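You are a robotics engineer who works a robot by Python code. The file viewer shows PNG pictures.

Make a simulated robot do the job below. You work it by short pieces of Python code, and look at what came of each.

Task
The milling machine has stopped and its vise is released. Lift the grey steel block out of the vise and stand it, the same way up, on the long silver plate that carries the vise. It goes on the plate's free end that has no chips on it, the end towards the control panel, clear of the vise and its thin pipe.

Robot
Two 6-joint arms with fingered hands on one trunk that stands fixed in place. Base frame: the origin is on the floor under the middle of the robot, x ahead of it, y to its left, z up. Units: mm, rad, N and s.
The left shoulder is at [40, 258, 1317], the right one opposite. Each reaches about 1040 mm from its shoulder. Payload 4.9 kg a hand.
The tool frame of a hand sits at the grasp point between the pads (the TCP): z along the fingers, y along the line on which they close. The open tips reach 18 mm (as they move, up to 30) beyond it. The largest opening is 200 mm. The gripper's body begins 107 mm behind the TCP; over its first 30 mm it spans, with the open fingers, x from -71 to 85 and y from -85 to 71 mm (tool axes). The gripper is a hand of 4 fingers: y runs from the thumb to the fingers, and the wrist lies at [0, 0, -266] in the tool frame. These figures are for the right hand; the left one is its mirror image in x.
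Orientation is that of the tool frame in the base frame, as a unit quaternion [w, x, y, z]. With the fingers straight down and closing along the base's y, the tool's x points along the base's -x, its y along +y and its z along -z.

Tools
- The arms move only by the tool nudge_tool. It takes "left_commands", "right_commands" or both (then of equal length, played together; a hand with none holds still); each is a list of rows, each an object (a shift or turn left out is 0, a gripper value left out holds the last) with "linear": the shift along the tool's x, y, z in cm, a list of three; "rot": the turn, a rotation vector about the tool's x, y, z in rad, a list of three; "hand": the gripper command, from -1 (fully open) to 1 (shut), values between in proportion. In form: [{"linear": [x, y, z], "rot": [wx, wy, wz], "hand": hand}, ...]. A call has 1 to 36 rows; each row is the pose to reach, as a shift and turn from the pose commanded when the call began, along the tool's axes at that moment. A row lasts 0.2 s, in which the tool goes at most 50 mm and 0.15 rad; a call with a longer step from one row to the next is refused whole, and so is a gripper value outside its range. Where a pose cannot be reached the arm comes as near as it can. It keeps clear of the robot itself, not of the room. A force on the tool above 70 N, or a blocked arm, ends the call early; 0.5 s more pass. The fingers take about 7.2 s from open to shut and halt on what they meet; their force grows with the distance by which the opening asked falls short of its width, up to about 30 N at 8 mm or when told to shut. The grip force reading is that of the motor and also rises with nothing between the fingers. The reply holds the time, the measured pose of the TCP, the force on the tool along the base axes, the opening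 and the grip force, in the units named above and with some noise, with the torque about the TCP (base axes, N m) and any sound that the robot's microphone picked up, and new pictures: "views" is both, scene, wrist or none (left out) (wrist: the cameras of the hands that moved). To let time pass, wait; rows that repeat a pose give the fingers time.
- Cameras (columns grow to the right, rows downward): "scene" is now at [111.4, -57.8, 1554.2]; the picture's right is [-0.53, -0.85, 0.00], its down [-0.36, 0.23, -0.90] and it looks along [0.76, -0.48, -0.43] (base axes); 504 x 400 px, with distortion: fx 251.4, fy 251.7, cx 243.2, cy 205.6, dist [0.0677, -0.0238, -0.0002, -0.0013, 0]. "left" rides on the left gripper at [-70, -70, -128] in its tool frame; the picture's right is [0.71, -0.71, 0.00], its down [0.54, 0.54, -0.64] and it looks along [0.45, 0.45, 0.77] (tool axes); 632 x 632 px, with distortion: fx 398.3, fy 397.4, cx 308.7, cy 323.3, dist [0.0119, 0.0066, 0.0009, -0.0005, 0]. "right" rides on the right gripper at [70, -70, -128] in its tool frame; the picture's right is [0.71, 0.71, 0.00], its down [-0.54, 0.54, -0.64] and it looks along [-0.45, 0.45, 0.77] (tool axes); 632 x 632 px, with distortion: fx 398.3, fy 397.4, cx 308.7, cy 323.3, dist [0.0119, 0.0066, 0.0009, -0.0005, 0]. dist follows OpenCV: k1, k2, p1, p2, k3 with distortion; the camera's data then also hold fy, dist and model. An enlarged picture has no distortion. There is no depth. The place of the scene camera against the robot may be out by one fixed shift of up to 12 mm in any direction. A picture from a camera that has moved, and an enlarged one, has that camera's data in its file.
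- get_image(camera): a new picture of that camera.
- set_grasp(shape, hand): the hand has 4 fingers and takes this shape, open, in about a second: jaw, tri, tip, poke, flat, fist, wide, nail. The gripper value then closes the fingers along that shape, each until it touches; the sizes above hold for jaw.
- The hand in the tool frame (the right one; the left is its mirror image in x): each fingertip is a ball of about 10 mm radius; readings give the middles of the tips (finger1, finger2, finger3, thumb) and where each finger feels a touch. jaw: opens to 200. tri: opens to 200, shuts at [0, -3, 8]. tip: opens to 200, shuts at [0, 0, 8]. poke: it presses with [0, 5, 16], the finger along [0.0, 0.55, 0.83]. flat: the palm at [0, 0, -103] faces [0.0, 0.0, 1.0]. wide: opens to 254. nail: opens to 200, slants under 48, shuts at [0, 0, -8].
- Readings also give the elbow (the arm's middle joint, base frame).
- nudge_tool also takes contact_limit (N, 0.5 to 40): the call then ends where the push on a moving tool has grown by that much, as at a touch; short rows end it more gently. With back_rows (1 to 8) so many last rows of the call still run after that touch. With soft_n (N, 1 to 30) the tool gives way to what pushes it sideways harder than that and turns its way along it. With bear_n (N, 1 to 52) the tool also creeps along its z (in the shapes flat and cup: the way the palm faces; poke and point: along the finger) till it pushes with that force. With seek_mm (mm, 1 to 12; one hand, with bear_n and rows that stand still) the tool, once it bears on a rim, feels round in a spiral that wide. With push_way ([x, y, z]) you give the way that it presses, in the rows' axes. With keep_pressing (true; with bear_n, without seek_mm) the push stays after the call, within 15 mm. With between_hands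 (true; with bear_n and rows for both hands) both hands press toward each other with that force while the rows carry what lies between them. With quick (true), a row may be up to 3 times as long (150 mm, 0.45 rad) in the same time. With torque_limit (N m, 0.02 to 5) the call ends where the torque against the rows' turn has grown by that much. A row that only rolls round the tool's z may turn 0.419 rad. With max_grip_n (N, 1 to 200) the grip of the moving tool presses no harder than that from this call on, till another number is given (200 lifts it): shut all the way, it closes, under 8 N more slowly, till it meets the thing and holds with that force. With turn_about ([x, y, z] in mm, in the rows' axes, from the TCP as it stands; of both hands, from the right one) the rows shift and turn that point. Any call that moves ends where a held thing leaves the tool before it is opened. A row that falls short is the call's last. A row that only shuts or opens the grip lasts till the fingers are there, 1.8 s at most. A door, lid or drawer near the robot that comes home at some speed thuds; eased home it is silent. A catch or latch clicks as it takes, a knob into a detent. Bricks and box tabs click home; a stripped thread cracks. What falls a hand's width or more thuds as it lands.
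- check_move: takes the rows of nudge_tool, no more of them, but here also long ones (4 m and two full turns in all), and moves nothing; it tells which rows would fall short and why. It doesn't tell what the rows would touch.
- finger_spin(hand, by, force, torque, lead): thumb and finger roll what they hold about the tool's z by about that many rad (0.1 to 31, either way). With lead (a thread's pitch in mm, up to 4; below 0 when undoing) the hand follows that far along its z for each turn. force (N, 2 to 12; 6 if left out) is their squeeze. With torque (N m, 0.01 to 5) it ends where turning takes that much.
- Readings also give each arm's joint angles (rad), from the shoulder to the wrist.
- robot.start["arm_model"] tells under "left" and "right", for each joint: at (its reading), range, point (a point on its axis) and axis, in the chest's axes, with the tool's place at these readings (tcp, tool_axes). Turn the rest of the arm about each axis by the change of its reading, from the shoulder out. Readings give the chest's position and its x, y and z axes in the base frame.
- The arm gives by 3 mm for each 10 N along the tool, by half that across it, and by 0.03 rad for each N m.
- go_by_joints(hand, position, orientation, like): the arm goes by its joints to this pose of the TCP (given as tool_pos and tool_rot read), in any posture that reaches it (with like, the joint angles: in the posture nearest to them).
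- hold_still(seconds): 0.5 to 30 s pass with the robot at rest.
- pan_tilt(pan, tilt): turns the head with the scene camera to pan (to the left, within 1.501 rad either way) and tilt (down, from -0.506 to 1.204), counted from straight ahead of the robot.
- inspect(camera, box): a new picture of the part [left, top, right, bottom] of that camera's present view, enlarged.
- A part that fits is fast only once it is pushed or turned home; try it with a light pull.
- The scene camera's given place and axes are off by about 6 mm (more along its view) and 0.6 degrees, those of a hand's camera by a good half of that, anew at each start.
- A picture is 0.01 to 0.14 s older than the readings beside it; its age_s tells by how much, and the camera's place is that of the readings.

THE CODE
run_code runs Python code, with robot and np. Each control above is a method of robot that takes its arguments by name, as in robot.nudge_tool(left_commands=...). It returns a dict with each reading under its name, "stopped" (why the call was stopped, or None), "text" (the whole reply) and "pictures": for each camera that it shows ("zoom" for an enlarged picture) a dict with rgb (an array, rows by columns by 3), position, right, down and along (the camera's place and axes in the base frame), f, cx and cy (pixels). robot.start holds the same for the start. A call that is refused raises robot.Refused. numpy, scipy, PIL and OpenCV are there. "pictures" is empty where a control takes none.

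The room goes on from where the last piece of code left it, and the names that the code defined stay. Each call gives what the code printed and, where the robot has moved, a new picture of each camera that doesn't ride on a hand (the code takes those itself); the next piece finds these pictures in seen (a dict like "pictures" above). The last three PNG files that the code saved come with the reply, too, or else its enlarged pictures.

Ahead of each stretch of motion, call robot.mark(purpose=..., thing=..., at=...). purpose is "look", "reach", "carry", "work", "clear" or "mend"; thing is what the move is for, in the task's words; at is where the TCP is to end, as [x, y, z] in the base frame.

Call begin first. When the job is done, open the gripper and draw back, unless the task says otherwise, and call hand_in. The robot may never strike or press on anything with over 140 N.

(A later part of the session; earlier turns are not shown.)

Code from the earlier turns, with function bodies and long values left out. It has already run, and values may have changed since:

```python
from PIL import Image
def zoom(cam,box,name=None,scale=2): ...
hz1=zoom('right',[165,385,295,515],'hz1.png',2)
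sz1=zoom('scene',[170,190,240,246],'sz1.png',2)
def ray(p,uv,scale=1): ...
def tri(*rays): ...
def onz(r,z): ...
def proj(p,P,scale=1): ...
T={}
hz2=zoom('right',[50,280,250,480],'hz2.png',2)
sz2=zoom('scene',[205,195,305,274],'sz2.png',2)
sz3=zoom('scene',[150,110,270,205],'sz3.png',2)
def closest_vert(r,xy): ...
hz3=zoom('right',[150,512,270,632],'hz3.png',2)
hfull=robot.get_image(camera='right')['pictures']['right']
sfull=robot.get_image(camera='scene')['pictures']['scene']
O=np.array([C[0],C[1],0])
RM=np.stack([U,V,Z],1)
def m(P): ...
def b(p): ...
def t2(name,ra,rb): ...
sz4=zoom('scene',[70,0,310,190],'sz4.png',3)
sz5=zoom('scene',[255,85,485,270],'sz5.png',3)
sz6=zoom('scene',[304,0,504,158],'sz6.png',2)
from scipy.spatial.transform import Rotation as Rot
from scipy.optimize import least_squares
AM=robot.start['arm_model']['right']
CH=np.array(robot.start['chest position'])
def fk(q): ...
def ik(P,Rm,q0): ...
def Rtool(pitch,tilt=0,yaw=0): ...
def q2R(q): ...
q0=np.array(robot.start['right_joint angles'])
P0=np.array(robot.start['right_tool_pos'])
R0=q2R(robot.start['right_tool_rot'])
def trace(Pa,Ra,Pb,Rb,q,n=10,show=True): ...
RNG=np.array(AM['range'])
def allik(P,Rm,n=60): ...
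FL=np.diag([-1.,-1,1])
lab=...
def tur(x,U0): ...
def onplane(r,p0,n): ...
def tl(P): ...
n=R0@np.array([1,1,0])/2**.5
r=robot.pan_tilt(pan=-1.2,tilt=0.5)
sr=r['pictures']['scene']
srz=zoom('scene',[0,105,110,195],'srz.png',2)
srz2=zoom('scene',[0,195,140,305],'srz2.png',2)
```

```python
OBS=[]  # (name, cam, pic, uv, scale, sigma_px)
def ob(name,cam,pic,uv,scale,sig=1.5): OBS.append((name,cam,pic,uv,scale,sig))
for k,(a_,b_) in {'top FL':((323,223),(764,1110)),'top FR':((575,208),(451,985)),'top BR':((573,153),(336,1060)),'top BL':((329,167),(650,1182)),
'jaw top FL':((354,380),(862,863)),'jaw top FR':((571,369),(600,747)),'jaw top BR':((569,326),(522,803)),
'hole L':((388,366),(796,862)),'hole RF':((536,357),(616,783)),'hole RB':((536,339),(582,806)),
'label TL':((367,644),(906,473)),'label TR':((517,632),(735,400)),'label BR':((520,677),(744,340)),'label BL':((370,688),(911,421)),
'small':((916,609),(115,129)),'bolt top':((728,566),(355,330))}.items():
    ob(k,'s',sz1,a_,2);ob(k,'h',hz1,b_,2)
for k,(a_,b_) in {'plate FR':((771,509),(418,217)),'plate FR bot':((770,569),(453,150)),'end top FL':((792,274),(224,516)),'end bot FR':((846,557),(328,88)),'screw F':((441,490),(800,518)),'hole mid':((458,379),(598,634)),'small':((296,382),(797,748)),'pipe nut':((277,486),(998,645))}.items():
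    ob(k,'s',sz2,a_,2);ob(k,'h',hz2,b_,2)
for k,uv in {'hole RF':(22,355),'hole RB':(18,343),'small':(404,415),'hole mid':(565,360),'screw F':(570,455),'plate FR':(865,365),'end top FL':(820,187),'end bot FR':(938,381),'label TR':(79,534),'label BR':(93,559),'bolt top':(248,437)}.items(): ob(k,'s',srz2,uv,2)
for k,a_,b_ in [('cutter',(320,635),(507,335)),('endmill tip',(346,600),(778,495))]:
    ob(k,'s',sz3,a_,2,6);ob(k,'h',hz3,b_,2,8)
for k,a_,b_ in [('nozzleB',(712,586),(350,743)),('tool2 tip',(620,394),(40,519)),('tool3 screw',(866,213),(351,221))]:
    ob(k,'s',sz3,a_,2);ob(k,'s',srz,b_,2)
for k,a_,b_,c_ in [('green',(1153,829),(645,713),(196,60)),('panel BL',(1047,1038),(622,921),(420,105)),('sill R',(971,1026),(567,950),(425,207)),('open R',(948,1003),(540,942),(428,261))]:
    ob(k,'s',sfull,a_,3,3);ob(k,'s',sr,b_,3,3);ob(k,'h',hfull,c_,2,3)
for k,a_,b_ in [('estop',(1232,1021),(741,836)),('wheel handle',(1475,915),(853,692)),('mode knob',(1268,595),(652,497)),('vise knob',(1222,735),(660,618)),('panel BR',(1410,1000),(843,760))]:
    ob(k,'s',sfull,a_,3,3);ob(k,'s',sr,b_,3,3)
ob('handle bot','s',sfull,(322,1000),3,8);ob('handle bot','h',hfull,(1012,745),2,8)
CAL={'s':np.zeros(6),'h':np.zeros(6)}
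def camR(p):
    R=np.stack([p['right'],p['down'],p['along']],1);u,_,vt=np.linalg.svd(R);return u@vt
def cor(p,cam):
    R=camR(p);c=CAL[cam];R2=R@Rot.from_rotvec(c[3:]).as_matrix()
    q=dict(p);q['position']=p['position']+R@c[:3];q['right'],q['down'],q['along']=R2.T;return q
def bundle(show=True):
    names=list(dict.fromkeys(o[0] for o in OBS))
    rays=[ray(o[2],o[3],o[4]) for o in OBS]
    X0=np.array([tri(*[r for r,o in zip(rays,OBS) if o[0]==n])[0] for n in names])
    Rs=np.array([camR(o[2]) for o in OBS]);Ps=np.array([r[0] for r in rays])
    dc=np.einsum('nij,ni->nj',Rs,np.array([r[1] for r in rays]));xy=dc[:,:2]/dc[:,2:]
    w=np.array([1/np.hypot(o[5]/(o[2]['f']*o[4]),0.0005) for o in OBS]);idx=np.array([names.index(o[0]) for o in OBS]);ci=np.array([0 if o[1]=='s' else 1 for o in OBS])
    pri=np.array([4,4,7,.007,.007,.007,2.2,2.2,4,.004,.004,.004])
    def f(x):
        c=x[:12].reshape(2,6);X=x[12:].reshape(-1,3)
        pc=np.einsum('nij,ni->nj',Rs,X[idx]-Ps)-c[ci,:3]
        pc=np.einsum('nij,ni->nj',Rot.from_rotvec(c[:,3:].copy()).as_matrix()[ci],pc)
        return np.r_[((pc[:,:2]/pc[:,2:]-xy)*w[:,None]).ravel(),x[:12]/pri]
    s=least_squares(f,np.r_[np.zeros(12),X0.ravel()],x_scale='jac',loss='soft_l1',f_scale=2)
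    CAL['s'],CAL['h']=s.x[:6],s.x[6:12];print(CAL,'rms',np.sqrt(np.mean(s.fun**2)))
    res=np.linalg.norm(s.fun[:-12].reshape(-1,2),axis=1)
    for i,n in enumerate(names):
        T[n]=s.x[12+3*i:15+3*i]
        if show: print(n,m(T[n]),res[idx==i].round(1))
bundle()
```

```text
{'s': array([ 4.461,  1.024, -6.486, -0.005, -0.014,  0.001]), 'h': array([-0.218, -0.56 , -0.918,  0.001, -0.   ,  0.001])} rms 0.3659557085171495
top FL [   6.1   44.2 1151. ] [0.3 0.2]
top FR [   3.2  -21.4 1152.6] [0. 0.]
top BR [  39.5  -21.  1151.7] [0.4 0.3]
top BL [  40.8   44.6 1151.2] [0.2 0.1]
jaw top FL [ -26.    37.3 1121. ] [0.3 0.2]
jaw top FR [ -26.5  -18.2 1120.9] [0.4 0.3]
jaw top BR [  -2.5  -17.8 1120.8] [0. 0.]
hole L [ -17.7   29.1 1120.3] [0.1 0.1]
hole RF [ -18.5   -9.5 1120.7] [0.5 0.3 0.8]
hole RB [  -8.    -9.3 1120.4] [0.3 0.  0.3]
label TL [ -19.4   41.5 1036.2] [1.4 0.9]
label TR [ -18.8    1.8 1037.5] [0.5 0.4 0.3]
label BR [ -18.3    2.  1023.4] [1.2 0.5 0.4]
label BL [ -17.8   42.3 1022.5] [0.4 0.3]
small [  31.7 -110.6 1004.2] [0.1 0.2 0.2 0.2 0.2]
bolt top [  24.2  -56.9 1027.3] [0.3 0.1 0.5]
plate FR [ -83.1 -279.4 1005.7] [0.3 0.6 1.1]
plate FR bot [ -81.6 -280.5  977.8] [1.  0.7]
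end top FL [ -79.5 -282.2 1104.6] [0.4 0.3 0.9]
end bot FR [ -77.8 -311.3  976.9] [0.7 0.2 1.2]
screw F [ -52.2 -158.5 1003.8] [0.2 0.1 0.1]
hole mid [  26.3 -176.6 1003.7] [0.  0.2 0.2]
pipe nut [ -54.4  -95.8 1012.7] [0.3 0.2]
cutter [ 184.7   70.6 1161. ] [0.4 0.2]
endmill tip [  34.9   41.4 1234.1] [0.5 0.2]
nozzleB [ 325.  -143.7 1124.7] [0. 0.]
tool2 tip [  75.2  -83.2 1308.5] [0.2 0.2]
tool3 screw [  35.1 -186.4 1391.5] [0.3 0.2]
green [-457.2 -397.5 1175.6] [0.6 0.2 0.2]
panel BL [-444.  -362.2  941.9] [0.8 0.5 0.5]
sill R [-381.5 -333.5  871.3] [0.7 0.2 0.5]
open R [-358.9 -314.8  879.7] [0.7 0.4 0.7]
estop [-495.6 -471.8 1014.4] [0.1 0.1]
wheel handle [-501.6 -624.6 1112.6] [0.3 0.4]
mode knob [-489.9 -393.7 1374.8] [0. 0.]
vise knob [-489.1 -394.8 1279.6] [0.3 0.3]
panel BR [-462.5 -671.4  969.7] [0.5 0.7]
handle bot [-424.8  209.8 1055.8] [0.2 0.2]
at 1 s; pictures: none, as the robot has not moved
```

```python
def seg(a,b_,r,n): return [np.r_[np.array(a,float)+(np.array(b_,float)-a)*s,r] for s in np.linspace(0,1,n)]
def handpts(op):
    P=[]
    rt=op/2+10
    for sg in(1,-1):
        ch=[(0,sg*58,-115),(0,sg*(50+0.42*rt),-64),(0,sg*(25+0.78*rt),-27),(0,sg*rt,8)]
        for i in range(3): P+=seg(ch[i],ch[i+1],[13,12,11][i],5)
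        ch=[(sg*58,0,-115),(sg*108,0,-78),(sg*133,0,-46),(sg*146,0,-17)]
        for i in range(3): P+=seg(ch[i],ch[i+1],[13,12,11][i],5)
    for t in np.arange(12)*np.pi/6: P.append(np.r_[56*np.cos(t),56*np.sin(t),-128,23])
    P+=seg((0,0,-150),(0,0,-266),48,5)
    P+=[np.r_[75,-75,-150,22],np.r_[70,-70,-135,15]]
    return np.array(P)
BOX={'panel':([-470,-700,935],[-380,-360,1900]),'knobs':([-505,-700,980],[-380,-374,1400]),'wallR':([-388,-900,0],[-352,-314,2100]),'doorL':([-388,155,0],[-320,900,2100]),'handle':([-445,190,1030],[-340,230,1420]),
'sill':([-390,-900,0],[-350,900,895]),'table':([-300,-500,0],[300,500,900]),'plate':([-85,-282,975],[135,320,1005]),'endpl':([-82,-312,975],[135,-280,1105]),'tail':([-70,-385,880],[120,-312,1150]),'vise':([-28,-48,1000],[70,70,1121]),'turret':([-30,-230,1365],[150,330,1950])}
def world(q,op):
    p,R,pts,ax=fk(q);h=handpts(op)
    W=np.c_[h[:,:3]@R.T+p,h[:,3]]
    W=np.r_[W,seg(pts[1],pts[3],60,6),seg(pts[3],pts[4],65,3),seg(pts[4],pts[5],50,6)]
    W[:,:3]=(W[:,:3]-O)@RM
    return W
def clear(W):
    return {k:float((np.linalg.norm(np.maximum(np.maximum(np.array(lo)-W[:,:3],W[:,:3]-np.array(hi)),0),axis=1)-W[:,3]).min()) for k,(lo,hi) in BOX.items()}
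qpre,e=ik(b([-85,8,1170]),Rtool(45,6),[1.02,0.06,0,1.13,2.38,1.7,1.39]);print(qpre,e)
from scipy.optimize import minimize
idx=[0,1,3,4,5,6]
def unpack(x):
    qa=np.zeros(7);qb=np.zeros(7);qa[idx]=x[:6];qb[idx]=x[6:];return qa,qb
def path(qa,qb):
    return [(q0+(qa-q0)*s,200-40*s) for s in np.linspace(0,1,4)]+[(qa+(qb-qa)*s,160) for s in np.linspace(0,1,8)[1:]]+[(qb+(qpre-qb)*s,160-60*s) for s in np.linspace(0,1,8)[1:]]
def cost(x):
    qa,qb=unpack(x);pp=path(qa,qb);F=[fk(q) for q,_ in pp];c=0
    for i in range(1,len(F)):
        c+=np.linalg.norm(F[i][0]-F[i-1][0])+200*np.arccos(np.clip((np.trace(F[i][1]@F[i-1][1].T)-1)/2,-1,1))+0.3*np.linalg.norm(F[i][2][5]-F[i-1][2][5])
        if i>=3 and i<len(F)-2:
            cl=min(clear(world(*pp[i])).values());c+=0.5*max(0,55-cl)**2
    zlow=min(F[3][0][2],F[10][0][2])
    for i in range(3,11): c+=0.2*max(0,zlow-15-F[i][0][2])**2
    return c
qa0=np.array([0.4,2.2,0,2.35,-1,1.9,1.7]);qb0=np.array([0.3,0.7,0,2.35,1,2.2,1.2])
bn=[(-1.0,2.9),(1.95,2.48),(0.1,2.42),(-2.7,2.7),(0.3,2.6),(-2.9,2.9),(-1.0,2.9),(0.0,1.0),(0.1,2.42),(-2.7,2.7),(0.3,2.5),(-2.9,2.9)]
import time;t0=time.time()
s=minimize(cost,np.r_[qa0[idx],qb0[idx]],bounds=bn,method='L-BFGS-B',options={'maxiter':50})
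qa,qb=unpack(s.x);print(time.time()-t0,s.fun,qa,qb)
def report(pp):
    for q,op in pp:
        p,R,pts,_=fk(q);cl=clear(world(q,op));k=min(cl,key=cl.get)
        print(q[idx].round(2),'tcp',m(p).round(),'z',(R[:,2]@RM).round(2),'y',(R[:,1]@RM).round(2),'elb',m(pts[3]).round(),k,round(cl[k]))
report(path(qa,qb))
```

```text
[0.847 0.029 0.    1.522 2.301 1.958 1.303] 1.5115455063011308e-13
24.545064687728882 18730.85045570239 [2.448 2.093 0.    2.42  2.7   2.6   1.879] [-1.    0.    0.    2.42  2.7   2.5   2.9 ]
[ 0.38  2.42  2.06 -1.28  1.91  1.76] tcp [-483. -251. 1349.] z [ 0. -0. -1.] y [ 0.05  1.   -0.  ] elb [-789. -506. 1590.] knobs 0
[1.07 2.31 2.18 0.05 2.14 1.8 ] tcp [-893. -180. 1606.] z [-0.73  0.58 -0.37] y [-0.01  0.53  0.85] elb [-896. -588. 1467.] panel 181
[1.76 2.2  2.3  1.37 2.37 1.84] tcp [-1141.  -540.  1650.] z [-0.87 -0.49  0.01] y [-0.07  0.14  0.99] elb [-902. -618. 1309.] knobs 279
[2.45 2.09 2.42 2.7  2.6  1.88] tcp [-982. -693. 1551.] z [ 0.23 -0.94  0.25] y [-0.28  0.18  0.94] elb [-822. -606. 1195.] knobs 252
[1.96 1.79 2.42 2.7  2.59 2.02] tcp [-767. -588. 1717.] z [ 0.55 -0.72  0.42] y [-0.14  0.41  0.9 ] elb [-755. -620. 1317.] panel 175
[1.46 1.5  2.42 2.7  2.57 2.17] tcp [-517. -435. 1703.] z [ 0.87 -0.43  0.26] y [0.   0.52 0.86] elb [-642. -577. 1347.] panel 29
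[0.97 1.2  2.42 2.7  2.56 2.32] tcp [-338. -287. 1519.] z [ 0.97 -0.16 -0.16] y [0.22 0.53 0.82] elb [-561. -513. 1267.] knobs -16
[0.48 0.9  2.42 2.7  2.54 2.46] tcp [-305. -184. 1243.] z [ 0.77  0.02 -0.63] y [0.55 0.49 0.68] elb [-580. -460. 1126.] knobs -34
[-0.01  0.6   2.42  2.7   2.53  2.61] tcp [-428. -139.  983.] z [ 0.32  0.11 -0.94] y [0.86 0.38 0.34] elb [-712. -431. 1009.] wallR 28
[-0.51  0.3   2.42  2.7   2.51  2.75] tcp [-656. -136.  825.] z [-0.21  0.16 -0.96] y [ 0.97  0.16 -0.18] elb [-911. -412.  990.] sill 154
[-1.    0.    2.42  2.7   2.5   2.9 ] tcp [-908. -148.  799.] z [-0.63  0.24 -0.74] y [ 0.73 -0.16 -0.67] elb [-1095.  -375.  1088.] knobs 236
[-0.74  0.    2.29  2.64  2.42  2.67] tcp [-792. -123.  751.] z [-0.46  0.22 -0.86] y [ 0.89  0.1  -0.45] elb [-1030.  -348.  1019.] knobs 204
[-0.47  0.01  2.16  2.59  2.35  2.44] tcp [-662.  -93.  735.] z [-0.27  0.2  -0.94] y [ 0.92  0.34 -0.19] elb [-952. -313.  970.] sill 162
[-0.21  0.01  2.04  2.53  2.27  2.22] tcp [-525.  -62.  754.] z [-0.06  0.18 -0.98] y [0.83 0.55 0.05] elb [-865. -275.  946.] sill 42
[0.06 0.02 1.91 2.47 2.19 1.99] tcp [-390.  -33.  809.] z [ 0.15  0.16 -0.98] y [0.65 0.73 0.22] elb [-774. -235.  947.] table -12
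[0.32 0.02 1.78 2.41 2.11 1.76] tcp [-266.   -9.  899.] z [ 0.35  0.14 -0.92] y [0.41 0.86 0.29] elb [-688. -197.  974.] table -11
[0.58 0.02 1.65 2.36 2.04 1.53] tcp [-162.    5. 1022.] z [ 0.54  0.11 -0.83] y [0.18 0.95 0.25] elb [-610. -163. 1024.] vise 13
[0.85 0.03 1.52 2.3  1.96 1.3 ] tcp [ -85.    8. 1170.] z [ 0.71  0.07 -0.7 ] y [-0.    0.99  0.1 ] elb [-547. -136. 1095.] vise 52
at 1 s; pictures: none, as the robot has not moved
```

```python
def cfg(j2,j4,zw,Rm,wr):
    def f(x):
        q=np.array([x[0],j2,0,j4,x[1],x[2],x[3]]);p,R,pts,_=fk(q)
        return np.r_[pts[5][2]-zw,300*Rot.from_matrix(R@Rm.T).as_rotvec()]
    s=least_squares(f,np.r_[0.3,wr]);x=s.x
    return np.array([x[0],j2,0,j4,x[1],x[2],x[3]]),np.linalg.norm(s.fun)
wr=q0[4:]
for j2,j4,zw,pit in [(2.4,2.2,1590,85),(2.3,2.35,1560,78),(2.0,2.38,1520,70),(1.57,2.38,1470,62),(1.1,2.36,1430,55),(0.7,2.33,1400,48),(0.4,2.25,1385,44),(0.2,2.15,1375,42),(0.1,2.0,1370,42)]:
    q,e=cfg(j2,j4,zw,Rtool(pit),wr);wr=q[4:];print(round(e,1),m(fk(q)[2][5]),end=' ');report([(q,160)])
```

```text
0.0 [-521.3 -235.3 1590. ] [ 0.45  2.4   2.2  -1.27  1.78  1.86] tcp [-498. -235. 1325.] z [ 0.09 -0.   -1.  ] y [-0.  1.  0.] elb [-802. -518. 1579.] panel 30
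0.0 [-562.7 -227.2 1560. ] [ 0.55  2.3   2.35 -1.39  1.71  2.05] tcp [-507. -227. 1300.] z [ 0.21 -0.   -0.98] y [-0.  1.  0.] elb [-801. -547. 1547.] knobs 40
0.0 [-543.1 -230.2 1520. ] [ 0.52  2.    2.38 -1.81  1.82  2.15] tcp [-452. -230. 1270.] z [ 0.34 -0.   -0.94] y [-0.  1.  0.] elb [-728. -580. 1469.] panel 23
0.0 [-513.5 -227.3 1470. ] [ 0.48  1.57  2.38 -2.44  2.15  2.  ] tcp [-389. -227. 1235.] z [ 0.47 -0.   -0.88] y [-0.  1.  0.] elb [-643. -579. 1332.] wallR -11
0.0 [-491.3 -210.1 1430. ] [ 0.49  1.1   2.36 -3.27  2.65  1.47] tcp [-339. -210. 1212.] z [ 0.57 -0.   -0.82] y [-0.  1.  0.] elb [-588. -509. 1184.] knobs -34
0.0 [-477.1 -179.2 1400. ] [ 0.5   0.7   2.33 -4.11  3.01  0.84] tcp [-299. -179. 1202.] z [ 0.67 -0.   -0.74] y [-0.  1.  0.] elb [-574. -401. 1083.] knobs -21
0.0 [-454.1 -145.1 1385. ] [ 0.54  0.4   2.25 -4.26  2.78  0.79] tcp [-263. -145. 1200.] z [ 0.72 -0.   -0.69] y [-0.  1.  0.] elb [-580. -299. 1039.] knobs 41
0.0 [-429.  -109.8 1375. ] [ 0.57  0.2   2.15 -4.27  2.52  0.86] tcp [-232. -110. 1197.] z [ 0.74 -0.   -0.67] y [-0.  1.  0.] elb [-589. -225. 1028.] knobs 106
0.0 [-389.6  -77.8 1370. ] [ 0.64  0.1   2.   -4.23  2.34  0.96] tcp [-192.  -78. 1192.] z [ 0.74 -0.   -0.67] y [-0.  1.  0.] elb [-585. -183. 1038.] turret 82
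at 1 s; pictures: none, as the robot has not moved
```

```python
AP=np.array(AM['point']);AX=np.array(AM['axis']);AT=np.array(AM['at'])
def fkv(Q):
    n=len(Q);R=np.tile(np.eye(3),(n,1,1));t=np.zeros((n,3));pts=[]
    for i in range(7):
        pts.append(R@AP[i]+t+CH)
        if i==2: continue
        k=AX[i]/np.linalg.norm(AX[i]);K=np.array([[0,-k[2],k[1]],[k[2],0,-k[0]],[-k[1],k[0],0]]);th=(Q[:,i]-AT[i])[:,None,None]
        Ri=np.eye(3)+np.sin(th)*K+(1-np.cos(th))*(K@K)
        t=t+np.einsum('nij,nj->ni',R,AP[i]-Ri@AP[i]);R=R@Ri
    return R@np.array(AM['tcp'])+t+CH,R@np.array(AM['tool_axes']).T,np.stack(pts,1)
HP=handpts(140)[::2]
LO=np.array([v[0] for v in BOX.values()],float);HI=np.array([v[1] for v in BOX.values()],float)
def clearv(p,R,pts):
    W=[np.einsum('nij,kj->nki',R,HP[:,:3])+p[:,None]];rad=[HP[:,3]]
    for i,j,r_,n in[(4,5,50,6),(3,4,62,3),(1,3,58,4)]:
        s=np.linspace(0,1,n)[None,:,None];W.append(pts[:,i,None]*(1-s)+pts[:,j,None]*s);rad.append(np.full(n,r_))
    W=np.concatenate(W,1);rad=np.concatenate(rad)
    Wm=((W-O)@RM)[:,:,None,:]
    d=np.sqrt((np.maximum(np.maximum(LO-Wm,Wm-HI),0)**2).sum(-1)).min(-1)-rad
    Ws=W[:,:-4];ds=np.sqrt((Ws[...,0]-20)**2+Ws[...,1]**2+np.maximum(Ws[...,2]-1560,0)**2)-170-rad[:-4]
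    return np.minimum(d.min(1),ds.min(1))
def mk(qs,ns):
    return np.concatenate([qs[0][None]]+[qs[i]+(qs[i+1]-qs[i])*np.linspace(0,1,n+1)[1:,None] for i,n in enumerate(ns)])
def cost2(x,qe,det=False):
    qa,qb=unpack(x);Q=mk([q0,qa,qb,qe],[5,16,8]);p,R,pts=fkv(Q)
    L=np.linalg.norm(np.diff(p,axis=0),axis=1).sum();Lw=np.linalg.norm(np.diff(pts[:,5],axis=0),axis=1).sum()
    A=np.arccos(np.clip((np.einsum('nij,nij->n',R[1:],R[:-1])-1)/2,-1,1)).sum()
    cl=clearv(p,R,pts);need=np.full(len(Q),50.);need[:3]=[0,25,40];need[-2:]=40
    a,bb=p[5],p[21];u=bb-a;s=np.clip((p[5:22]-a)@u/(u@u+1e-9),0,1);dev=np.linalg.norm(p[5:22]-a-s[:,None]*u,axis=1).max();sink=min(a[2],bb[2])-p[5:22,2].min()
    if det: return dict(L=L,Lw=Lw,A=A,cl=cl.round(),dev=dev,sink=sink)
    return L+0.4*Lw+150*A+25*np.maximum(need-cl,0).max()+2*np.maximum(need-cl,0).sum()+20*max(0,dev-150)+20*max(0,sink-25)+10*np.linalg.norm(np.diff(Q,axis=0),axis=1).sum()
from scipy.optimize import differential_evolution
RES={}
for nm,g,fl in [('neg',[0.85,0.03,0,1.5,0.3,-1.9,-0.7],0),('pos',[0.85,0.03,0,1.5,2.3,1.9,1.3],0),('negF',[0.85,0.03,0,1.5,0.3,-1.9,2.4],1),('posF',[0.85,0.03,0,1.5,2.3,1.9,-1.8],1)]:
    qe,e=ik(b([-85,8,1170]),Rtool(45,6)@(FL if fl else np.eye(3)),g)
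    bn=[(-0.9,1.5),(1.9,2.5),(1.8,2.45),(-2.7,2.7),(0.35,2.5),(-2.9,2.9),(-0.5,1.5),(-0.2,1.2),(1.5,2.45),(-2.7,2.7),(-2.6,-0.4) if nm[:3]=='neg' else (0.4,2.6),(-2.9,2.9)]
    t0=time.time();s=differential_evolution(cost2,bn,args=(qe,),popsize=6,maxiter=150,seed=1,polish=False,tol=0.002,recombination=0.9)
    RES[nm]=(s.x,qe);print(nm,round(time.time()-t0),round(s.fun),s.x.round(2),cost2(s.x,qe,True))
```

```text
neg 13 3864 [ 0.35  2.5   2.45 -0.02  0.36  1.48 -0.14  0.27  2.45  0.66 -0.63 -0.81] {'L': np.float64(863.8415086461922), 'Lw': np.float64(853.142873205639), 'A': np.float64(3.6626902311267613), 'cl': array([ 16.,  59.,  77.,  93., 109., 123., 103.,  84.,  64.,  32.,  10.,
         0.,  -4.,  -4.,   1.,  11.,  23.,  40.,  63.,  64.,  61.,  59.,
        51.,  58.,  75.,  98.,  73.,  55.,  47.,  55.]), 'dev': np.float64(75.20690053153406), 'sink': np.float64(0.0)}
pos 10 4410 [ 0.31  2.49  2.45  0.71  0.36  2.78 -0.19  0.06  2.45  2.61  0.4   1.16] {'L': np.float64(1046.8425145395554), 'Lw': np.float64(891.1342750196621), 'A': np.float64(6.239627838045274), 'cl': array([ 16.,  58.,  75.,  90., 102., 103.,  93.,  77.,  48.,  18.,   3.,
        -3.,  -5.,  -0.,  10.,  25.,  42.,  67.,  97., 101., 102.,  50.,
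        50.,  58.,  72.,  92.,  78.,  60.,  54.,  55.]), 'dev': np.float64(110.86662387818764), 'sink': np.float64(0.0)}
negF 9 3916 [ 0.42  2.5   2.45  0.03  0.36  2.53 -0.11  0.2   2.45  0.31 -0.69  1.82] {'L': np.float64(872.5126401920585), 'Lw': np.float64(849.1339453815827), 'A': np.float64(4.181306525480394), 'cl': array([ 16.,  59.,  78.,  97., 114., 106.,  99.,  89.,  71.,  39.,  13.,
         2.,  -4.,  -4.,   2.,  10.,  22.,  41.,  63.,  76.,  76.,  74.,
        71.,  81.,  95.,  86.,  65.,  52.,  48.,  55.]), 'dev': np.float64(82.00935042925956), 'sink': np.float64(0.0)}
posF 12 4202 [ 0.31  2.48  2.45  0.42  0.36  2.01 -0.19  0.07  2.45  2.59  0.41 -1.41] {'L': np.float64(1052.4859421061697), 'Lw': np.float64(891.1741470816847), 'A': np.float64(4.736626553908031), 'cl': array([ 16.,  58.,  74.,  88., 103.,  93.,  95.,  75.,  45.,  16.,   3.,
        -4.,  -4.,   0.,  11.,  25.,  43.,  68.,  98., 128., 102.,  51.,
        51.,  58.,  73.,  93.,  76.,  58.,  53.,  55.]), 'dev': np.float64(125.83316940984565), 'sink': np.float64(0.0)}
at 1 s; pictures: none, as the robot has not moved
```

```python
_,_,pts0,ax0=fk(q0)
def linedist(r,p,a):
    o,d=r;n=np.cross(d,a);n/=np.linalg.norm(n);ts=np.linalg.lstsq(np.c_[d,-a],p-o,rcond=None)[0];return round(abs(np.dot(p-o,n)),1),round(ts[1],1)
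for uv in [(700,66),(850,62),(530,76),(470,107),(930,100),(1020,122),(1130,134)]: print('sr',uv,linedist(ray(cor(sr,'s'),uv,3),pts0[5],ax0[4]))
for uv in [(860,178),(660,217),(550,277)]: print('sz6',uv,linedist(ray(cor(sz6,'s'),uv,2),pts0[5],ax0[4]))
for uv in [(128,100),(158,320),(462,320)]: print('wrist',uv,linedist(ray(cor(sz6,'s'),uv,2),pts0[5],ax0[6]))
print(np.linalg.norm(pts0[5]-pts0[4]),np.linalg.norm(np.cross(pts0[3]-pts0[5],ax0[4])))
def armcl(q):
    p,R,pts,ax=fk(q);W=np.array(seg(pts[3],pts[4],60,4)+seg(pts[4],pts[5],45,20));W[:,:3]=(W[:,:3]-O)@RM
    return min(clear(W).values())
for j4 in (2.4,2.49):
  print(j4)
  for j1 in (-0.9,-0.6,-0.3,0,0.3,0.6,0.9,1.2):
    print(j1,[round(armcl(np.array([j1,j2,0,j4,0,0,0]))) for j2 in (2.4,2.1,1.8,1.5,1.2,0.9,0.6,0.3)],fk(np.array([j1,1.57,0,j4,0,0,0]))[2][5].round())
kz=zoom('scene',[170,120,310,300],'kz.png',2)
```

```text
sr (700, 66) (np.float64(20.7), np.float64(-150.8))
sr (850, 62) (np.float64(20.5), np.float64(-211.7))
sr (530, 76) (np.float64(23.4), np.float64(-79.8))
sr (470, 107) (np.float64(33.7), np.float64(-52.3))
sr (930, 100) (np.float64(33.5), np.float64(-245.2))
sr (1020, 122) (np.float64(41.8), np.float64(-282.6))
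sr (1130, 134) (np.float64(47.1), np.float64(-327.1))
sz6 (860, 178) (np.float64(18.8), np.float64(-105.1))
sz6 (660, 217) (np.float64(23.2), np.float64(-71.1))
sz6 (550, 277) (np.float64(33.9), np.float64(-51.8))
wrist (128, 100) (np.float64(54.0), np.float64(-9.7))
wrist (158, 320) (np.float64(39.7), np.float64(40.2))
wrist (462, 320) (np.float64(34.3), np.float64(42.0))
270.50436225687764 32.77804464212039
2.4
-0.9 [-35, -37, 9, 68, 105, 140, 169, 198] [ 242. -360. 1062.]
-0.6 [-14, -33, -4, 25, 57, 94, 133, 170] [ 309. -360. 1133.]
-0.3 [27, -10, -12, 0, 22, 57, 102, 153] [ 351. -360. 1221.]
0 [70, 20, -7, -11, -1, 25, 63, 124] [ 365. -360. 1317.]
0.3 [100, 65, 18, -7, -13, -12, 20, 96] [ 351. -360. 1414.]
0.6 [135, 101, 70, 17, -20, -41, -8, 75] [ 309. -360. 1501.]
0.9 [178, 150, 119, 40, -15, -50, -21, 78] [ 242. -360. 1572.]
1.2 [246, 216, 160, 71, -10, -60, -19, 72] [ 158. -360. 1621.]
2.49
-0.9 [-34, -26, 18, 77, 123, 156, 181, 203] [ 226. -335. 1082.]
-0.6 [-9, -22, 6, 45, 77, 111, 147, 179] [ 287. -335. 1148.]
-0.3 [38, 0, 6, 20, 42, 74, 115, 161] [ 327. -335. 1229.]
0 [86, 34, 13, 10, 19, 41, 71, 130] [ 340. -335. 1317.]
0.3 [118, 81, 34, 13, 0, -2, 29, 100] [ 327. -335. 1406.]
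0.6 [152, 122, 83, 26, -9, -30, -8, 75] [ 288. -335. 1487.]
0.9 [192, 169, 124, 48, -5, -45, -21, 78] [ 226. -335. 1552.]
1.2 [250, 228, 162, 72, -10, -60, -19, 72] [ 149. -335. 1597.]
{'position': array([  58.8,  -99.3, 1548.3]), 'right': array([-0.932, -0.364,  0.   ]), 'down': array([-0.174,  0.446, -0.878]), 'along': array([ 0.319, -0.818, -0.479]), 'f': 557.7, 'cx': 258.8, 'cy': 188.1, 'age_s': 0.048} (396, 504, 3)
at 1 s; pictures: kz.png
```

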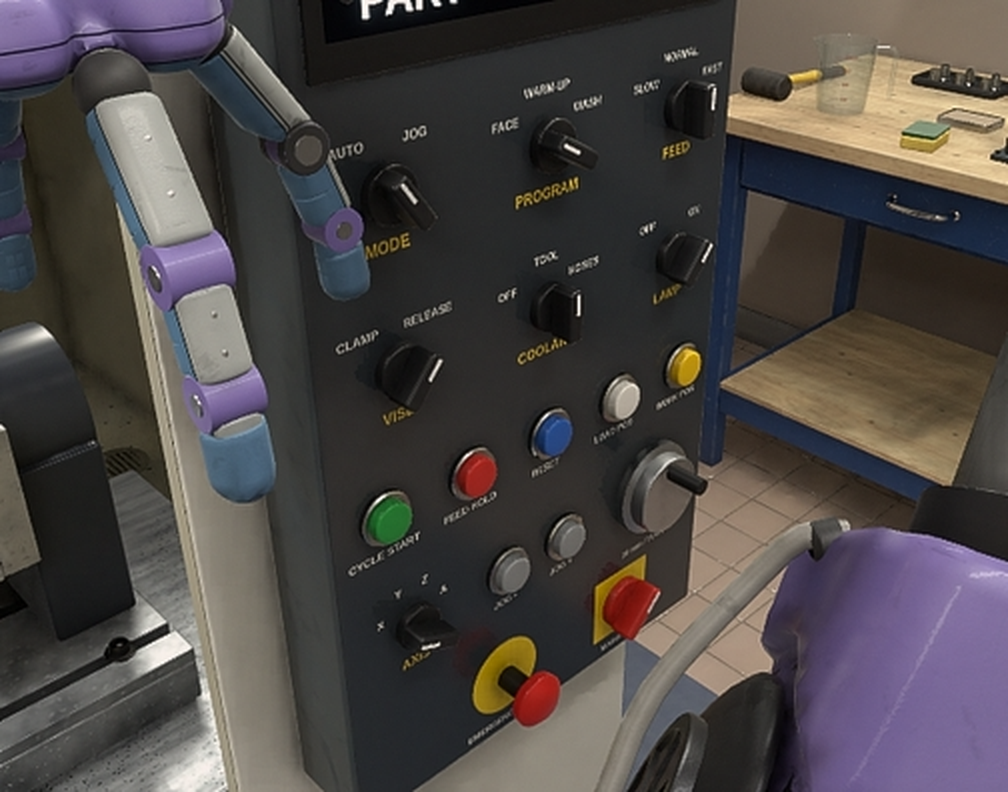

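```python
BOX['knobs']=([-495,-700,1250],[-380,-374,1400]);BOX['estop']=([-510,-700,980],[-380,-440,1150]);BOX['axis']=([-492,-440,1030],[-380,-374,1110]);BOX['panel']=([-462,-700,935],[-380,-358,1900])
LO=np.array([v[0] for v in BOX.values()],float);HI=np.array([v[1] for v in BOX.values()],float)
def clearv(p,R,pts,det=False):
    W=[np.einsum('nij,kj->nki',R,HP[:,:3])+p[:,None]];rad=[HP[:,3]]
    for i,j,r_ in[(4,5,[44,36,33,33,33,33,33,38,45,54]),(3,4,[58,54,48]),(1,3,[55,55,55,55])]:
        s=np.linspace(0,1,len(r_))[None,:,None];W.append(pts[:,i,None]*(1-s)+pts[:,j,None]*s);rad.append(np.array(r_))
    W=np.concatenate(W,1);rad=np.concatenate(rad)
    Wm=((W-O)@RM)[:,:,None,:]
    dd=np.sqrt((np.maximum(np.maximum(LO-Wm,Wm-HI),0)**2).sum(-1))-rad[:,None];d=dd.min(-1)
    Ws=W[:,:-4];ds=np.sqrt((Ws[...,0]-10)**2+Ws[...,1]**2+np.maximum(Ws[...,2]-1560,0)**2)-150-rad[:-4]
    if det: return [(round(d[i].min()),list(BOX)[dd[i].min(0).argmin()],'hand' if d[i].argmin()<len(HP) else 'arm','self',round(ds[i].min())) for i in range(len(p))]
    return np.minimum(d.min(1),ds.min(1))
qe=RES['neg'][1]
bn=[(-0.9,1.5),(1.9,2.48),(1.8,2.47),(-2.7,2.7),(0.5,2.5),(-2.9,2.9),(-0.5,1.5),(-0.2,1.2),(1.5,2.47),(-2.7,2.7),(-2.6,-0.5),(-2.9,2.9)]
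best=None
for sd in (1,2):
    s=differential_evolution(cost2,bn,args=(qe,),popsize=7,maxiter=220,seed=sd,polish=False,tol=0.001,recombination=0.9)
    print(round(s.fun),s.x.round(2),cost2(s.x,qe,True))
    if best is None or s.fun<best.fun: best=s
def rep(Q):
    p,R,pts=fkv(Q);cl=clearv(p,R,pts,True)
    for i in range(len(Q)): print(Q[i][idx].round(2),'tcp',m(p[i]).round(),'z',(R[i][:,2]@RM).round(2),'y',(R[i][:,1]@RM).round(2),'wr',m(pts[i,5]).round(),cl[i])
qa,qb=unpack(best.x);rep(mk([q0,qa,qb,qe],[4,12,6]))
```

```text
2597 [ 0.16  2.48  2.47  0.23  0.5   1.29 -0.14  0.57  2.47  0.96 -0.65 -0.57] {'L': np.float64(898.1467339127237), 'Lw': np.float64(821.0334994137005), 'A': np.float64(3.458181522110629), 'cl': array([ 21.,  71.,  87., 103., 115., 110., 100.,  92.,  69.,  50.,  37.,
        32.,  29.,  28.,  30.,  34.,  46.,  47.,  62.,  81.,  78.,  75.,
        57.,  64.,  85.,  96.,  70.,  55.,  48.,  55.]), 'dev': np.float64(81.68671199903099), 'sink': np.float64(0.0)}
2592 [ 0.22  2.48  2.47 -0.18  0.5   1.7  -0.18  0.74  2.47  1.06 -0.52 -0.6 ] {'L': np.float64(911.3743069953713), 'Lw': np.float64(836.3865093789021), 'A': np.float64(3.3183769904403677), 'cl': array([ 21.,  62.,  88., 105., 120., 134., 118., 103.,  81.,  60.,  44.,
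        36.,  31.,  28.,  28.,  31.,  36.,  48.,  50.,  64.,  83.,  90.,
        63.,  63.,  55.,  70.,  68.,  55.,  48.,  55.]), 'dev': np.float64(92.54408253032524), 'sink': np.float64(0.0)}
[ 0.38  2.42  2.06 -1.28  1.91  1.76] tcp [-483. -251. 1349.] z [ 0. -0. -1.] y [ 0.05  1.   -0.  ] wr [-483. -251. 1615.] (21, 'panel', 'hand', 'self', 236)
[ 0.34  2.43  2.16 -1.    1.56  1.74] tcp [-488. -178. 1311.] z [ 0.01  0.18 -0.98] y [-0.15  0.97  0.18] wr [-492. -226. 1572.] (73, 'wallR', 'hand', 'self', 213)
[ 0.3   2.45  2.27 -0.73  1.21  1.73] tcp [-501. -104. 1284.] z [ 0.02  0.38 -0.92] y [-0.27  0.89  0.37] wr [-505. -206. 1530.] (97, 'panel', 'arm', 'self', 181)
[ 0.26  2.46  2.37 -0.46  0.86  1.71] tcp [-512.  -39. 1270.] z [ 0.04  0.57 -0.82] y [-0.3   0.79  0.53] wr [-523. -190. 1488.] (117, 'panel', 'arm', 'self', 155)
[ 0.22  2.48  2.47 -0.18  0.5   1.7 ] tcp [-513.    5. 1260.] z [ 0.12  0.69 -0.71] y [-0.26  0.71  0.65] wr [-546. -179. 1449.] (134, 'panel', 'arm', 'self', 146)
[ 0.19  2.33  2.47 -0.08  0.42  1.51] tcp [-512.   30. 1276.] z [ 0.09  0.81 -0.58] y [-0.35  0.57  0.74] wr [-537. -185. 1431.] (113, 'panel', 'arm', 'self', 152)
[0.16 2.19 2.47 0.02 0.33 1.32] tcp [-506.   47. 1293.] z [ 0.09  0.89 -0.45] y [-0.42  0.44  0.79] wr [-530. -190. 1412.] (89, 'knobs', 'arm', 'self', 164)
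[0.12 2.05 2.47 0.13 0.25 1.13] tcp [-496.   57. 1308.] z [ 0.1   0.94 -0.32] y [-0.47  0.33  0.82] wr [-523. -194. 1392.] (60, 'knobs', 'arm', 'self', 180)
[0.09 1.9  2.47 0.23 0.16 0.93] tcp [-482.   62. 1319.] z [ 0.14  0.97 -0.2 ] y [-0.52  0.24  0.82] wr [-518. -196. 1371.] (40, 'knobs', 'arm', 'self', 200)
[0.06 1.76 2.47 0.33 0.08 0.74] tcp [-465.   62. 1324.] z [ 0.19  0.98 -0.1 ] y [-0.55  0.19  0.82] wr [-515. -198. 1349.] (32, 'knobs', 'arm', 'self', 220)
[ 0.02  1.61  2.47  0.44 -0.01  0.55] tcp [-448.   59. 1322.] z [ 0.25  0.97 -0.02] y [-0.56  0.16  0.81] wr [-513. -199. 1327.] (28, 'knobs', 'arm', 'self', 240)
[-0.01  1.47  2.47  0.54 -0.09  0.36] tcp [-432.   54. 1312.] z [0.31 0.95 0.03] y [-0.57  0.16  0.8 ] wr [-513. -198. 1305.] (29, 'knobs', 'arm', 'self', 258)
[-0.05  1.32  2.47  0.65 -0.18  0.17] tcp [-419.   50. 1297.] z [0.36 0.93 0.05] y [-0.57  0.18  0.8 ] wr [-515. -197. 1283.] (34, 'knobs', 'arm', 'self', 271)
[-0.08  1.18  2.47  0.75 -0.26 -0.02] tcp [-410.   48. 1277.] z [0.41 0.91 0.06] y [-0.57  0.2   0.8 ] wr [-519. -195. 1262.] (48, 'estop', 'arm', 'self', 267)
[-0.11  1.03  2.47  0.85 -0.35 -0.21] tcp [-408.   47. 1254.] z [0.44 0.9  0.05] y [-0.56  0.23  0.8 ] wr [-524. -191. 1241.] (54, 'estop', 'arm', 'self', 261)
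[-0.15  0.89  2.47  0.96 -0.43 -0.4 ] tcp [-410.   50. 1231.] z [0.45 0.89 0.04] y [-0.55  0.25  0.8 ] wr [-531. -187. 1221.] (76, 'estop', 'arm', 'self', 253)
[-0.18  0.74  2.47  1.06 -0.52 -0.6 ] tcp [-419.   56. 1209.] z [0.45 0.89 0.02] y [-0.55  0.26  0.79] wr [-539. -181. 1203.] (90, 'doorL', 'hand', 'self', 244)
[-0.01  0.63  2.31  0.96 -0.76 -0.59] tcp [-316.   34. 1187.] z [ 0.61  0.79 -0.08] y [-0.53  0.48  0.7 ] wr [-478. -175. 1209.] (65, 'doorL', 'hand', 'self', 269)
[ 0.16  0.51  2.15  0.85 -1.   -0.58] tcp [-227.   10. 1170.] z [ 0.73  0.65 -0.2 ] y [-0.43  0.67  0.61] wr [-422. -163. 1222.] (55, 'axis', 'arm', 'self', 246)
[ 0.33  0.39  2.    0.75 -1.24 -0.58] tcp [-158.   -9. 1155.] z [ 0.8   0.5  -0.33] y [-0.29  0.8   0.52] wr [-371. -142. 1242.] (70, 'axis', 'arm', 'self', 227)
[ 0.5   0.27  1.84  0.65 -1.48 -0.57] tcp [-111.  -16. 1146.] z [ 0.81  0.36 -0.46] y [-0.16  0.9   0.41] wr [-327. -110. 1270.] (63, 'vise', 'hand', 'self', 218)
[ 0.68  0.15  1.68  0.54 -1.72 -0.57] tcp [ -88.   -9. 1150.] z [ 0.77  0.22 -0.6 ] y [-0.06  0.96  0.28] wr [-293.  -66. 1308.] (50, 'vise', 'hand', 'self', 216)
[ 0.85  0.03  1.52  0.44 -1.96 -0.56] tcp [ -85.    8. 1170.] z [ 0.71  0.07 -0.7 ] y [-0.    0.99  0.1 ] wr [-273.  -12. 1357.] (55, 'vise', 'hand', 'self', 218)
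at 1 s; pictures: none, as the robot has not moved
```

```python
def vline(r1,r2):
    (o1,d1),(o2,d2)=r1,r2;t=np.linalg.solve(np.c_[d1[:2],-d2[:2]],(o2-o1)[:2]);return m(o1+t[0]*d1),m(o2+t[1]*d2)
S=cor(sfull,'s');H=cor(hfull,'h')
print('door edge',vline(ray(S,(452,1062),3),ray(H,(818,606),2)),vline(ray(S,(183,0),3),ray(H,(882,815),2)))
print('handle',vline(ray(S,(260,830),3),ray(H,(1080,880),2)))
print('wall R',vline(ray(S,(985,750),3),ray(H,(260,500),2)))
def R2q(R):
    x,y,z,w=Rot.from_matrix(R).as_quat();return [float(w),float(x),float(y),float(z)]
CMD={'P':P0.copy(),'R':R0.copy()}
def rows_for(poses,hands=None):
    rows=[]
    for i,(P,R) in enumerate(poses):
        d={'linear':((P-CMD['P'])@CMD['R']/10).tolist(),'rot':Rot.from_matrix(CMD['R'].T@R).as_rotvec().tolist()}
        if hands is not None: d['hand']=float(hands[i])
        rows.append(d)
    return rows
def steps(poses):
    ps=[(CMD['P'],CMD['R'])]+list(poses)
    return [(round(np.linalg.norm(b_[0]-a_[0])),round(float(Rot.from_matrix(a_[1].T@b_[1]).magnitude()),2)) for a_,b_ in zip(ps,ps[1:])]
def ease(n,k=0.5):
    s=np.linspace(0,1,n+1)[1:];return s-k*np.sin(2*np.pi*s)/(2*np.pi)
def orth(R): return Rot.from_matrix(R).as_matrix()
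qa=np.array([0.20,2.46,0,2.475,-0.1,0.55,1.6]);qb=np.array([-0.16,0.62,0,2.475,1.0,-0.6,-0.58])
print(cost2(np.r_[qa[idx],qb[idx]],qe,True))
posesA=[(fk(q0+(qa-q0)*s)[0],orth(fk(q0+(qa-q0)*s)[1])) for s in ease(10)]
print(steps(posesA))
print(robot.check_move(right_commands=rows_for(posesA))['text'])
```

```text
door edge (array([-326.3,  172. ,  836. ]), array([-326.3,  172. ,  813.8])) (array([-324.8,  170.4, 1665.2]), array([-324.8,  170.4, 1084.3]))
handle (array([-422.9,  214.4, 1215.1]), array([-422.9,  214.4, 1170.8]))
wall R (array([-356.1, -315.6, 1179.2]), array([-356.1, -315.6, 1211.2]))
{'L': np.float64(925.5521660312784), 'Lw': np.float64(828.0390081593254), 'A': np.float64(3.4476081951355875), 'cl': array([ 21.,  65.,  87., 104., 117., 127., 110.,  97.,  73.,  53.,  40.,
        34.,  30.,  29.,  30.,  34.,  44.,  46.,  58.,  77.,  83.,  82.,
        58.,  65.,  76.,  88.,  69.,  55.,  48.,  55.]), 'dev': np.float64(99.0802035947339), 'sink': np.float64(0.0)}
[(17, 0.07), (25, 0.09), (35, 0.12), (45, 0.14), (48, 0.14), (43, 0.13), (32, 0.11), (20, 0.08), (12, 0.05), (8, 0.04)]
every row is in reach
right fingertips at the last pose, as now bent (base frame): [[315.0, -106.0, 1226.0], [424.0, -57.0, 1323.0], [520.0, -166.0, 1271.0], [411.0, -216.0, 1173.0]]
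at 1 s; pictures: scene
```

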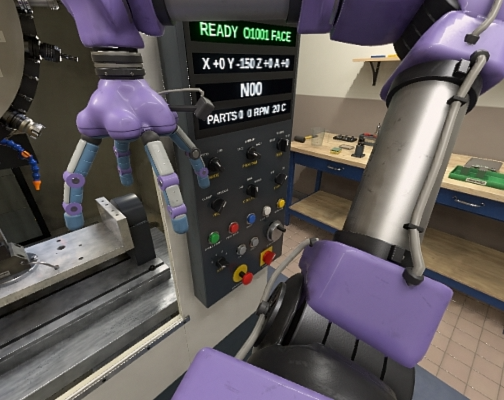

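```python
robot.mark(purpose='look',thing='grey steel block in the vise',at=P0.tolist())
r=robot.pan_tilt(pan=-0.56,tilt=0.45)
robot.mark(purpose='reach',thing='grey steel block',at=b([20,12,1142]).tolist())
r=robot.set_grasp(shape='tip',hand='right')
def show(r):
    print(r['stopped']);print('\n'.join(l for l in r['text'].split('\n') if not l.startswith(('left','chest'))));print('M',m(r['right_tool_pos']))
show(r)
tz=zoom('scene',[255,85,485,270],'tz.png',3)
```

```text
None
t: 3.8
right_tool_pos: [351.4, -399.9, 1348.3]
right_tool_rot: [0.0, 0.239, 0.971, 0.0]
right_wrist_force: [0.4, -0.5, -0.1]
right_moment: [-0.01, 0.0, 0.0]
right_grip_width: 199.8
right_grasp_force: 0.2
right_shape: tip
right_fingertips: [[144.6, 0.1, -12.2], [0.1, 109.6, 7.6], [-144.8, -0.1, -11.3], [0.4, -111.0, 7.7]]
right_joint angles: [0.379, 2.419, 0.0, 2.061, -1.276, 1.908, 1.756]
right_elbow: [-32.0, -505.2, 1585.0]
head pan, tilt: [-0.562, 0.45]
M [-483.1 -250.7 1348.3]
{'position': array([ 111.4,  -57.5, 1553.6]), 'right': array([-0.533, -0.846,  0.   ]), 'down': array([-0.369,  0.232, -0.9  ]), 'along': array([ 0.762, -0.479, -0.435]), 'f': 543.9, 'cx': -12.9, 'cy': 256.9, 'age_s': 0.038} (396, 504, 3)
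at 4 s; pictures: scene, tz.png
```

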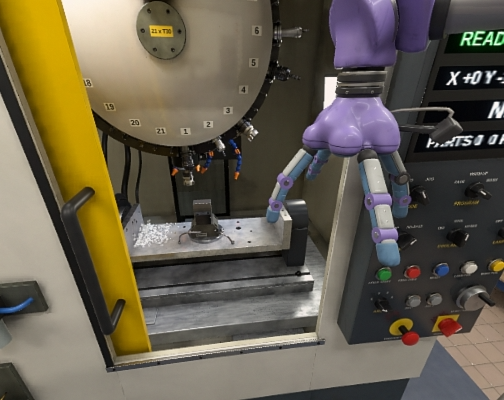

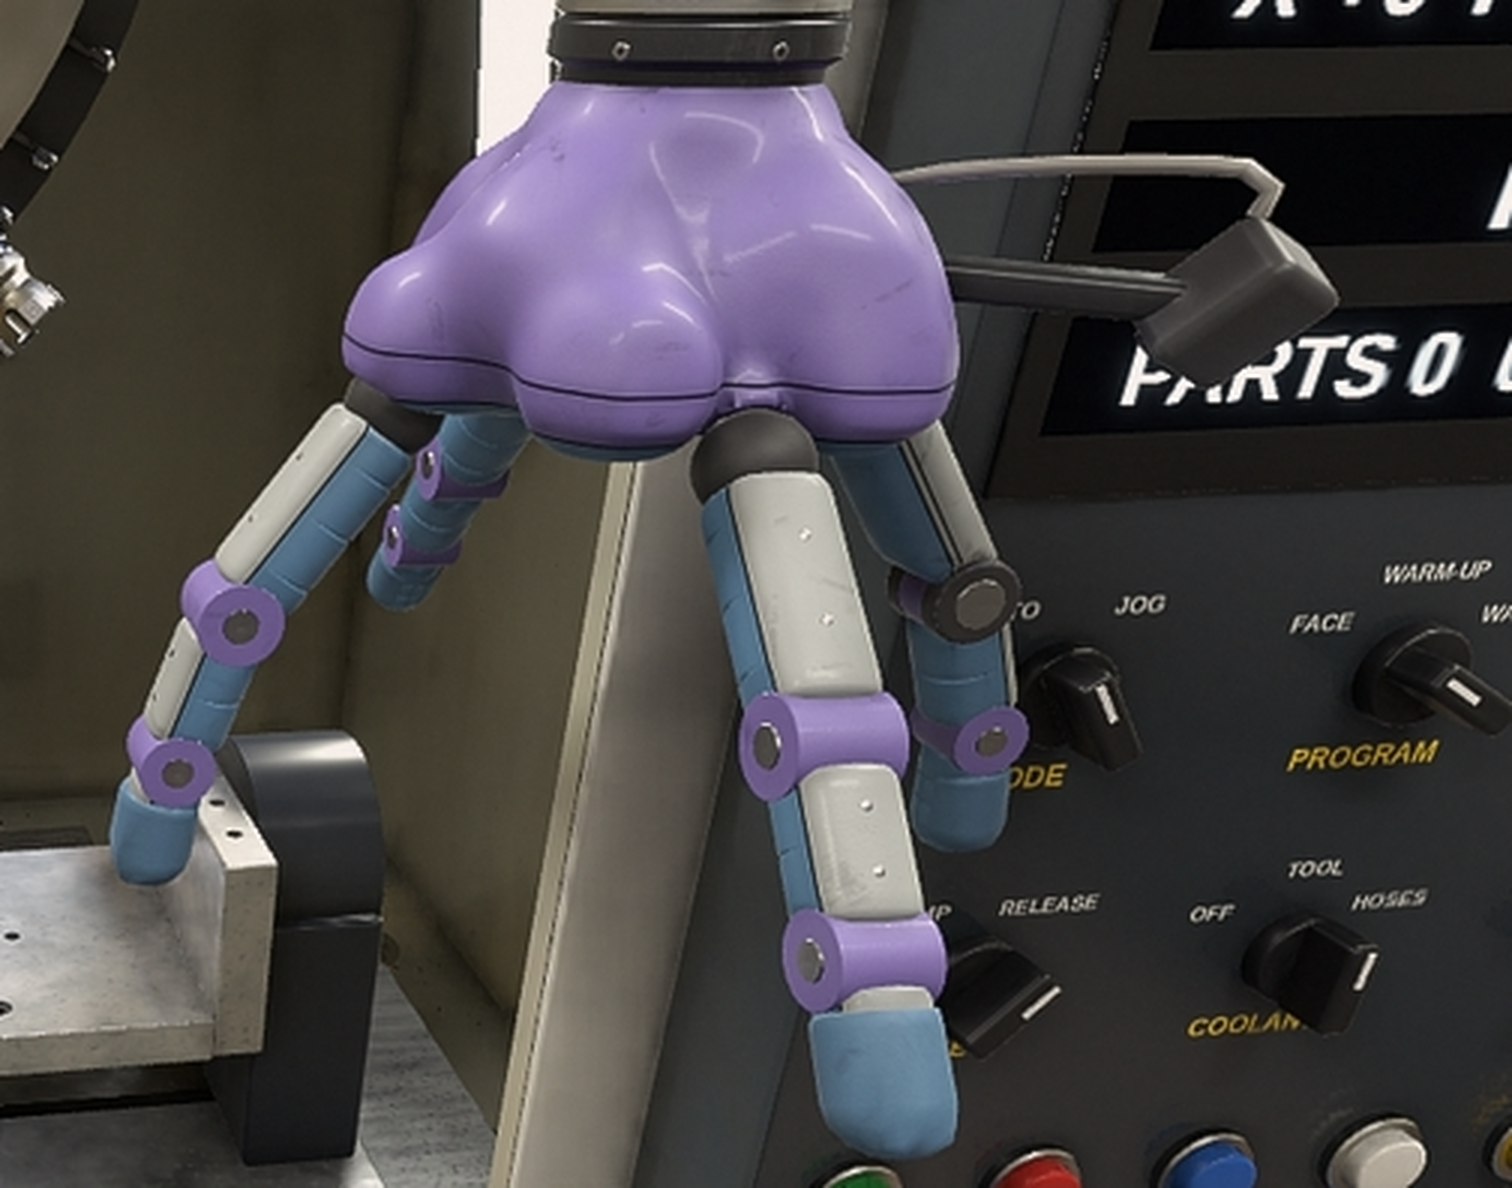

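```python
TZ=cor(tz,'s')
print('finger1',[tl(onplane(ray(TZ,uv,3),P0+R0[:,1]*y,R0[:,1])) for uv,y in [((755,460),0),((767,745),10),((811,960),10),((885,1105),0)]])
def go(poses,hands=None,**kw):
    r=robot.nudge_tool(right_commands=rows_for(poses,hands),**kw)
    if r['stopped'] is None: CMD['P'],CMD['R']=poses[-1][0].copy(),poses[-1][1].copy()
    else: CMD['P'],CMD['R']=np.array(r['right_tool_pos']),q2R(r['right_tool_rot'])
    show(r);print('err',np.array(r['right_tool_pos'])-poses[-1][0],Rot.from_matrix(poses[-1][1].T@q2R(r['right_tool_rot'])).as_rotvec());return r
robot.mark(purpose='reach',thing='grey steel block',at=posesA[-1][0].tolist())
r=go(posesA,np.linspace(-1,-0.42,11)[1:],views='wrist')
hA=r['pictures']['right'];Image.fromarray(hA['rgb']).resize((1264,1264),Image.LANCZOS).save('hA.png')
qnow=np.array(r['right_joint angles']);print(qnow-qa, fk(qnow)[0]-r['right_tool_pos'])
```

```text
finger1 [array([  53.6,    0. , -114.1]), array([ 96.5,  10. , -68.5]), array([126. ,  10. , -37.1]), array([142.9,  -0. , -15.3])]
None
t: 6.4
right_tool_pos: [411.7, -142.0, 1253.4]
right_tool_rot: [0.146, 0.09, 0.917, 0.361]
right_wrist_force: [0.1, -0.3, 1.0]
right_moment: [0.04, -0.01, 0.03]
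right_grip_width: 139.0
right_grasp_force: 0.1
right_shape: tip
right_fingertips: [[144.6, 0.1, -12.2], [-0.2, 76.0, 8.2], [-144.8, -0.1, -11.3], [0.2, -79.4, 8.3]]
right_joint angles: [0.209, 2.435, 0.0, 2.477, -0.15, 0.559, 1.642]
right_elbow: [12.7, -500.6, 1604.1]
right joints allow a turn about the tool's z of: [1.396, -4.538]
head pan, tilt: [-0.562, 0.45]
M [-535.9    8.9 1253.4]
err [-3.485 -1.015 -0.594] [-0.002  0.004 -0.001]
[ 0.009 -0.025  0.     0.002 -0.05   0.009  0.042] [1.249 0.69  1.733]
at 6 s; pictures: scene, hA.png
```

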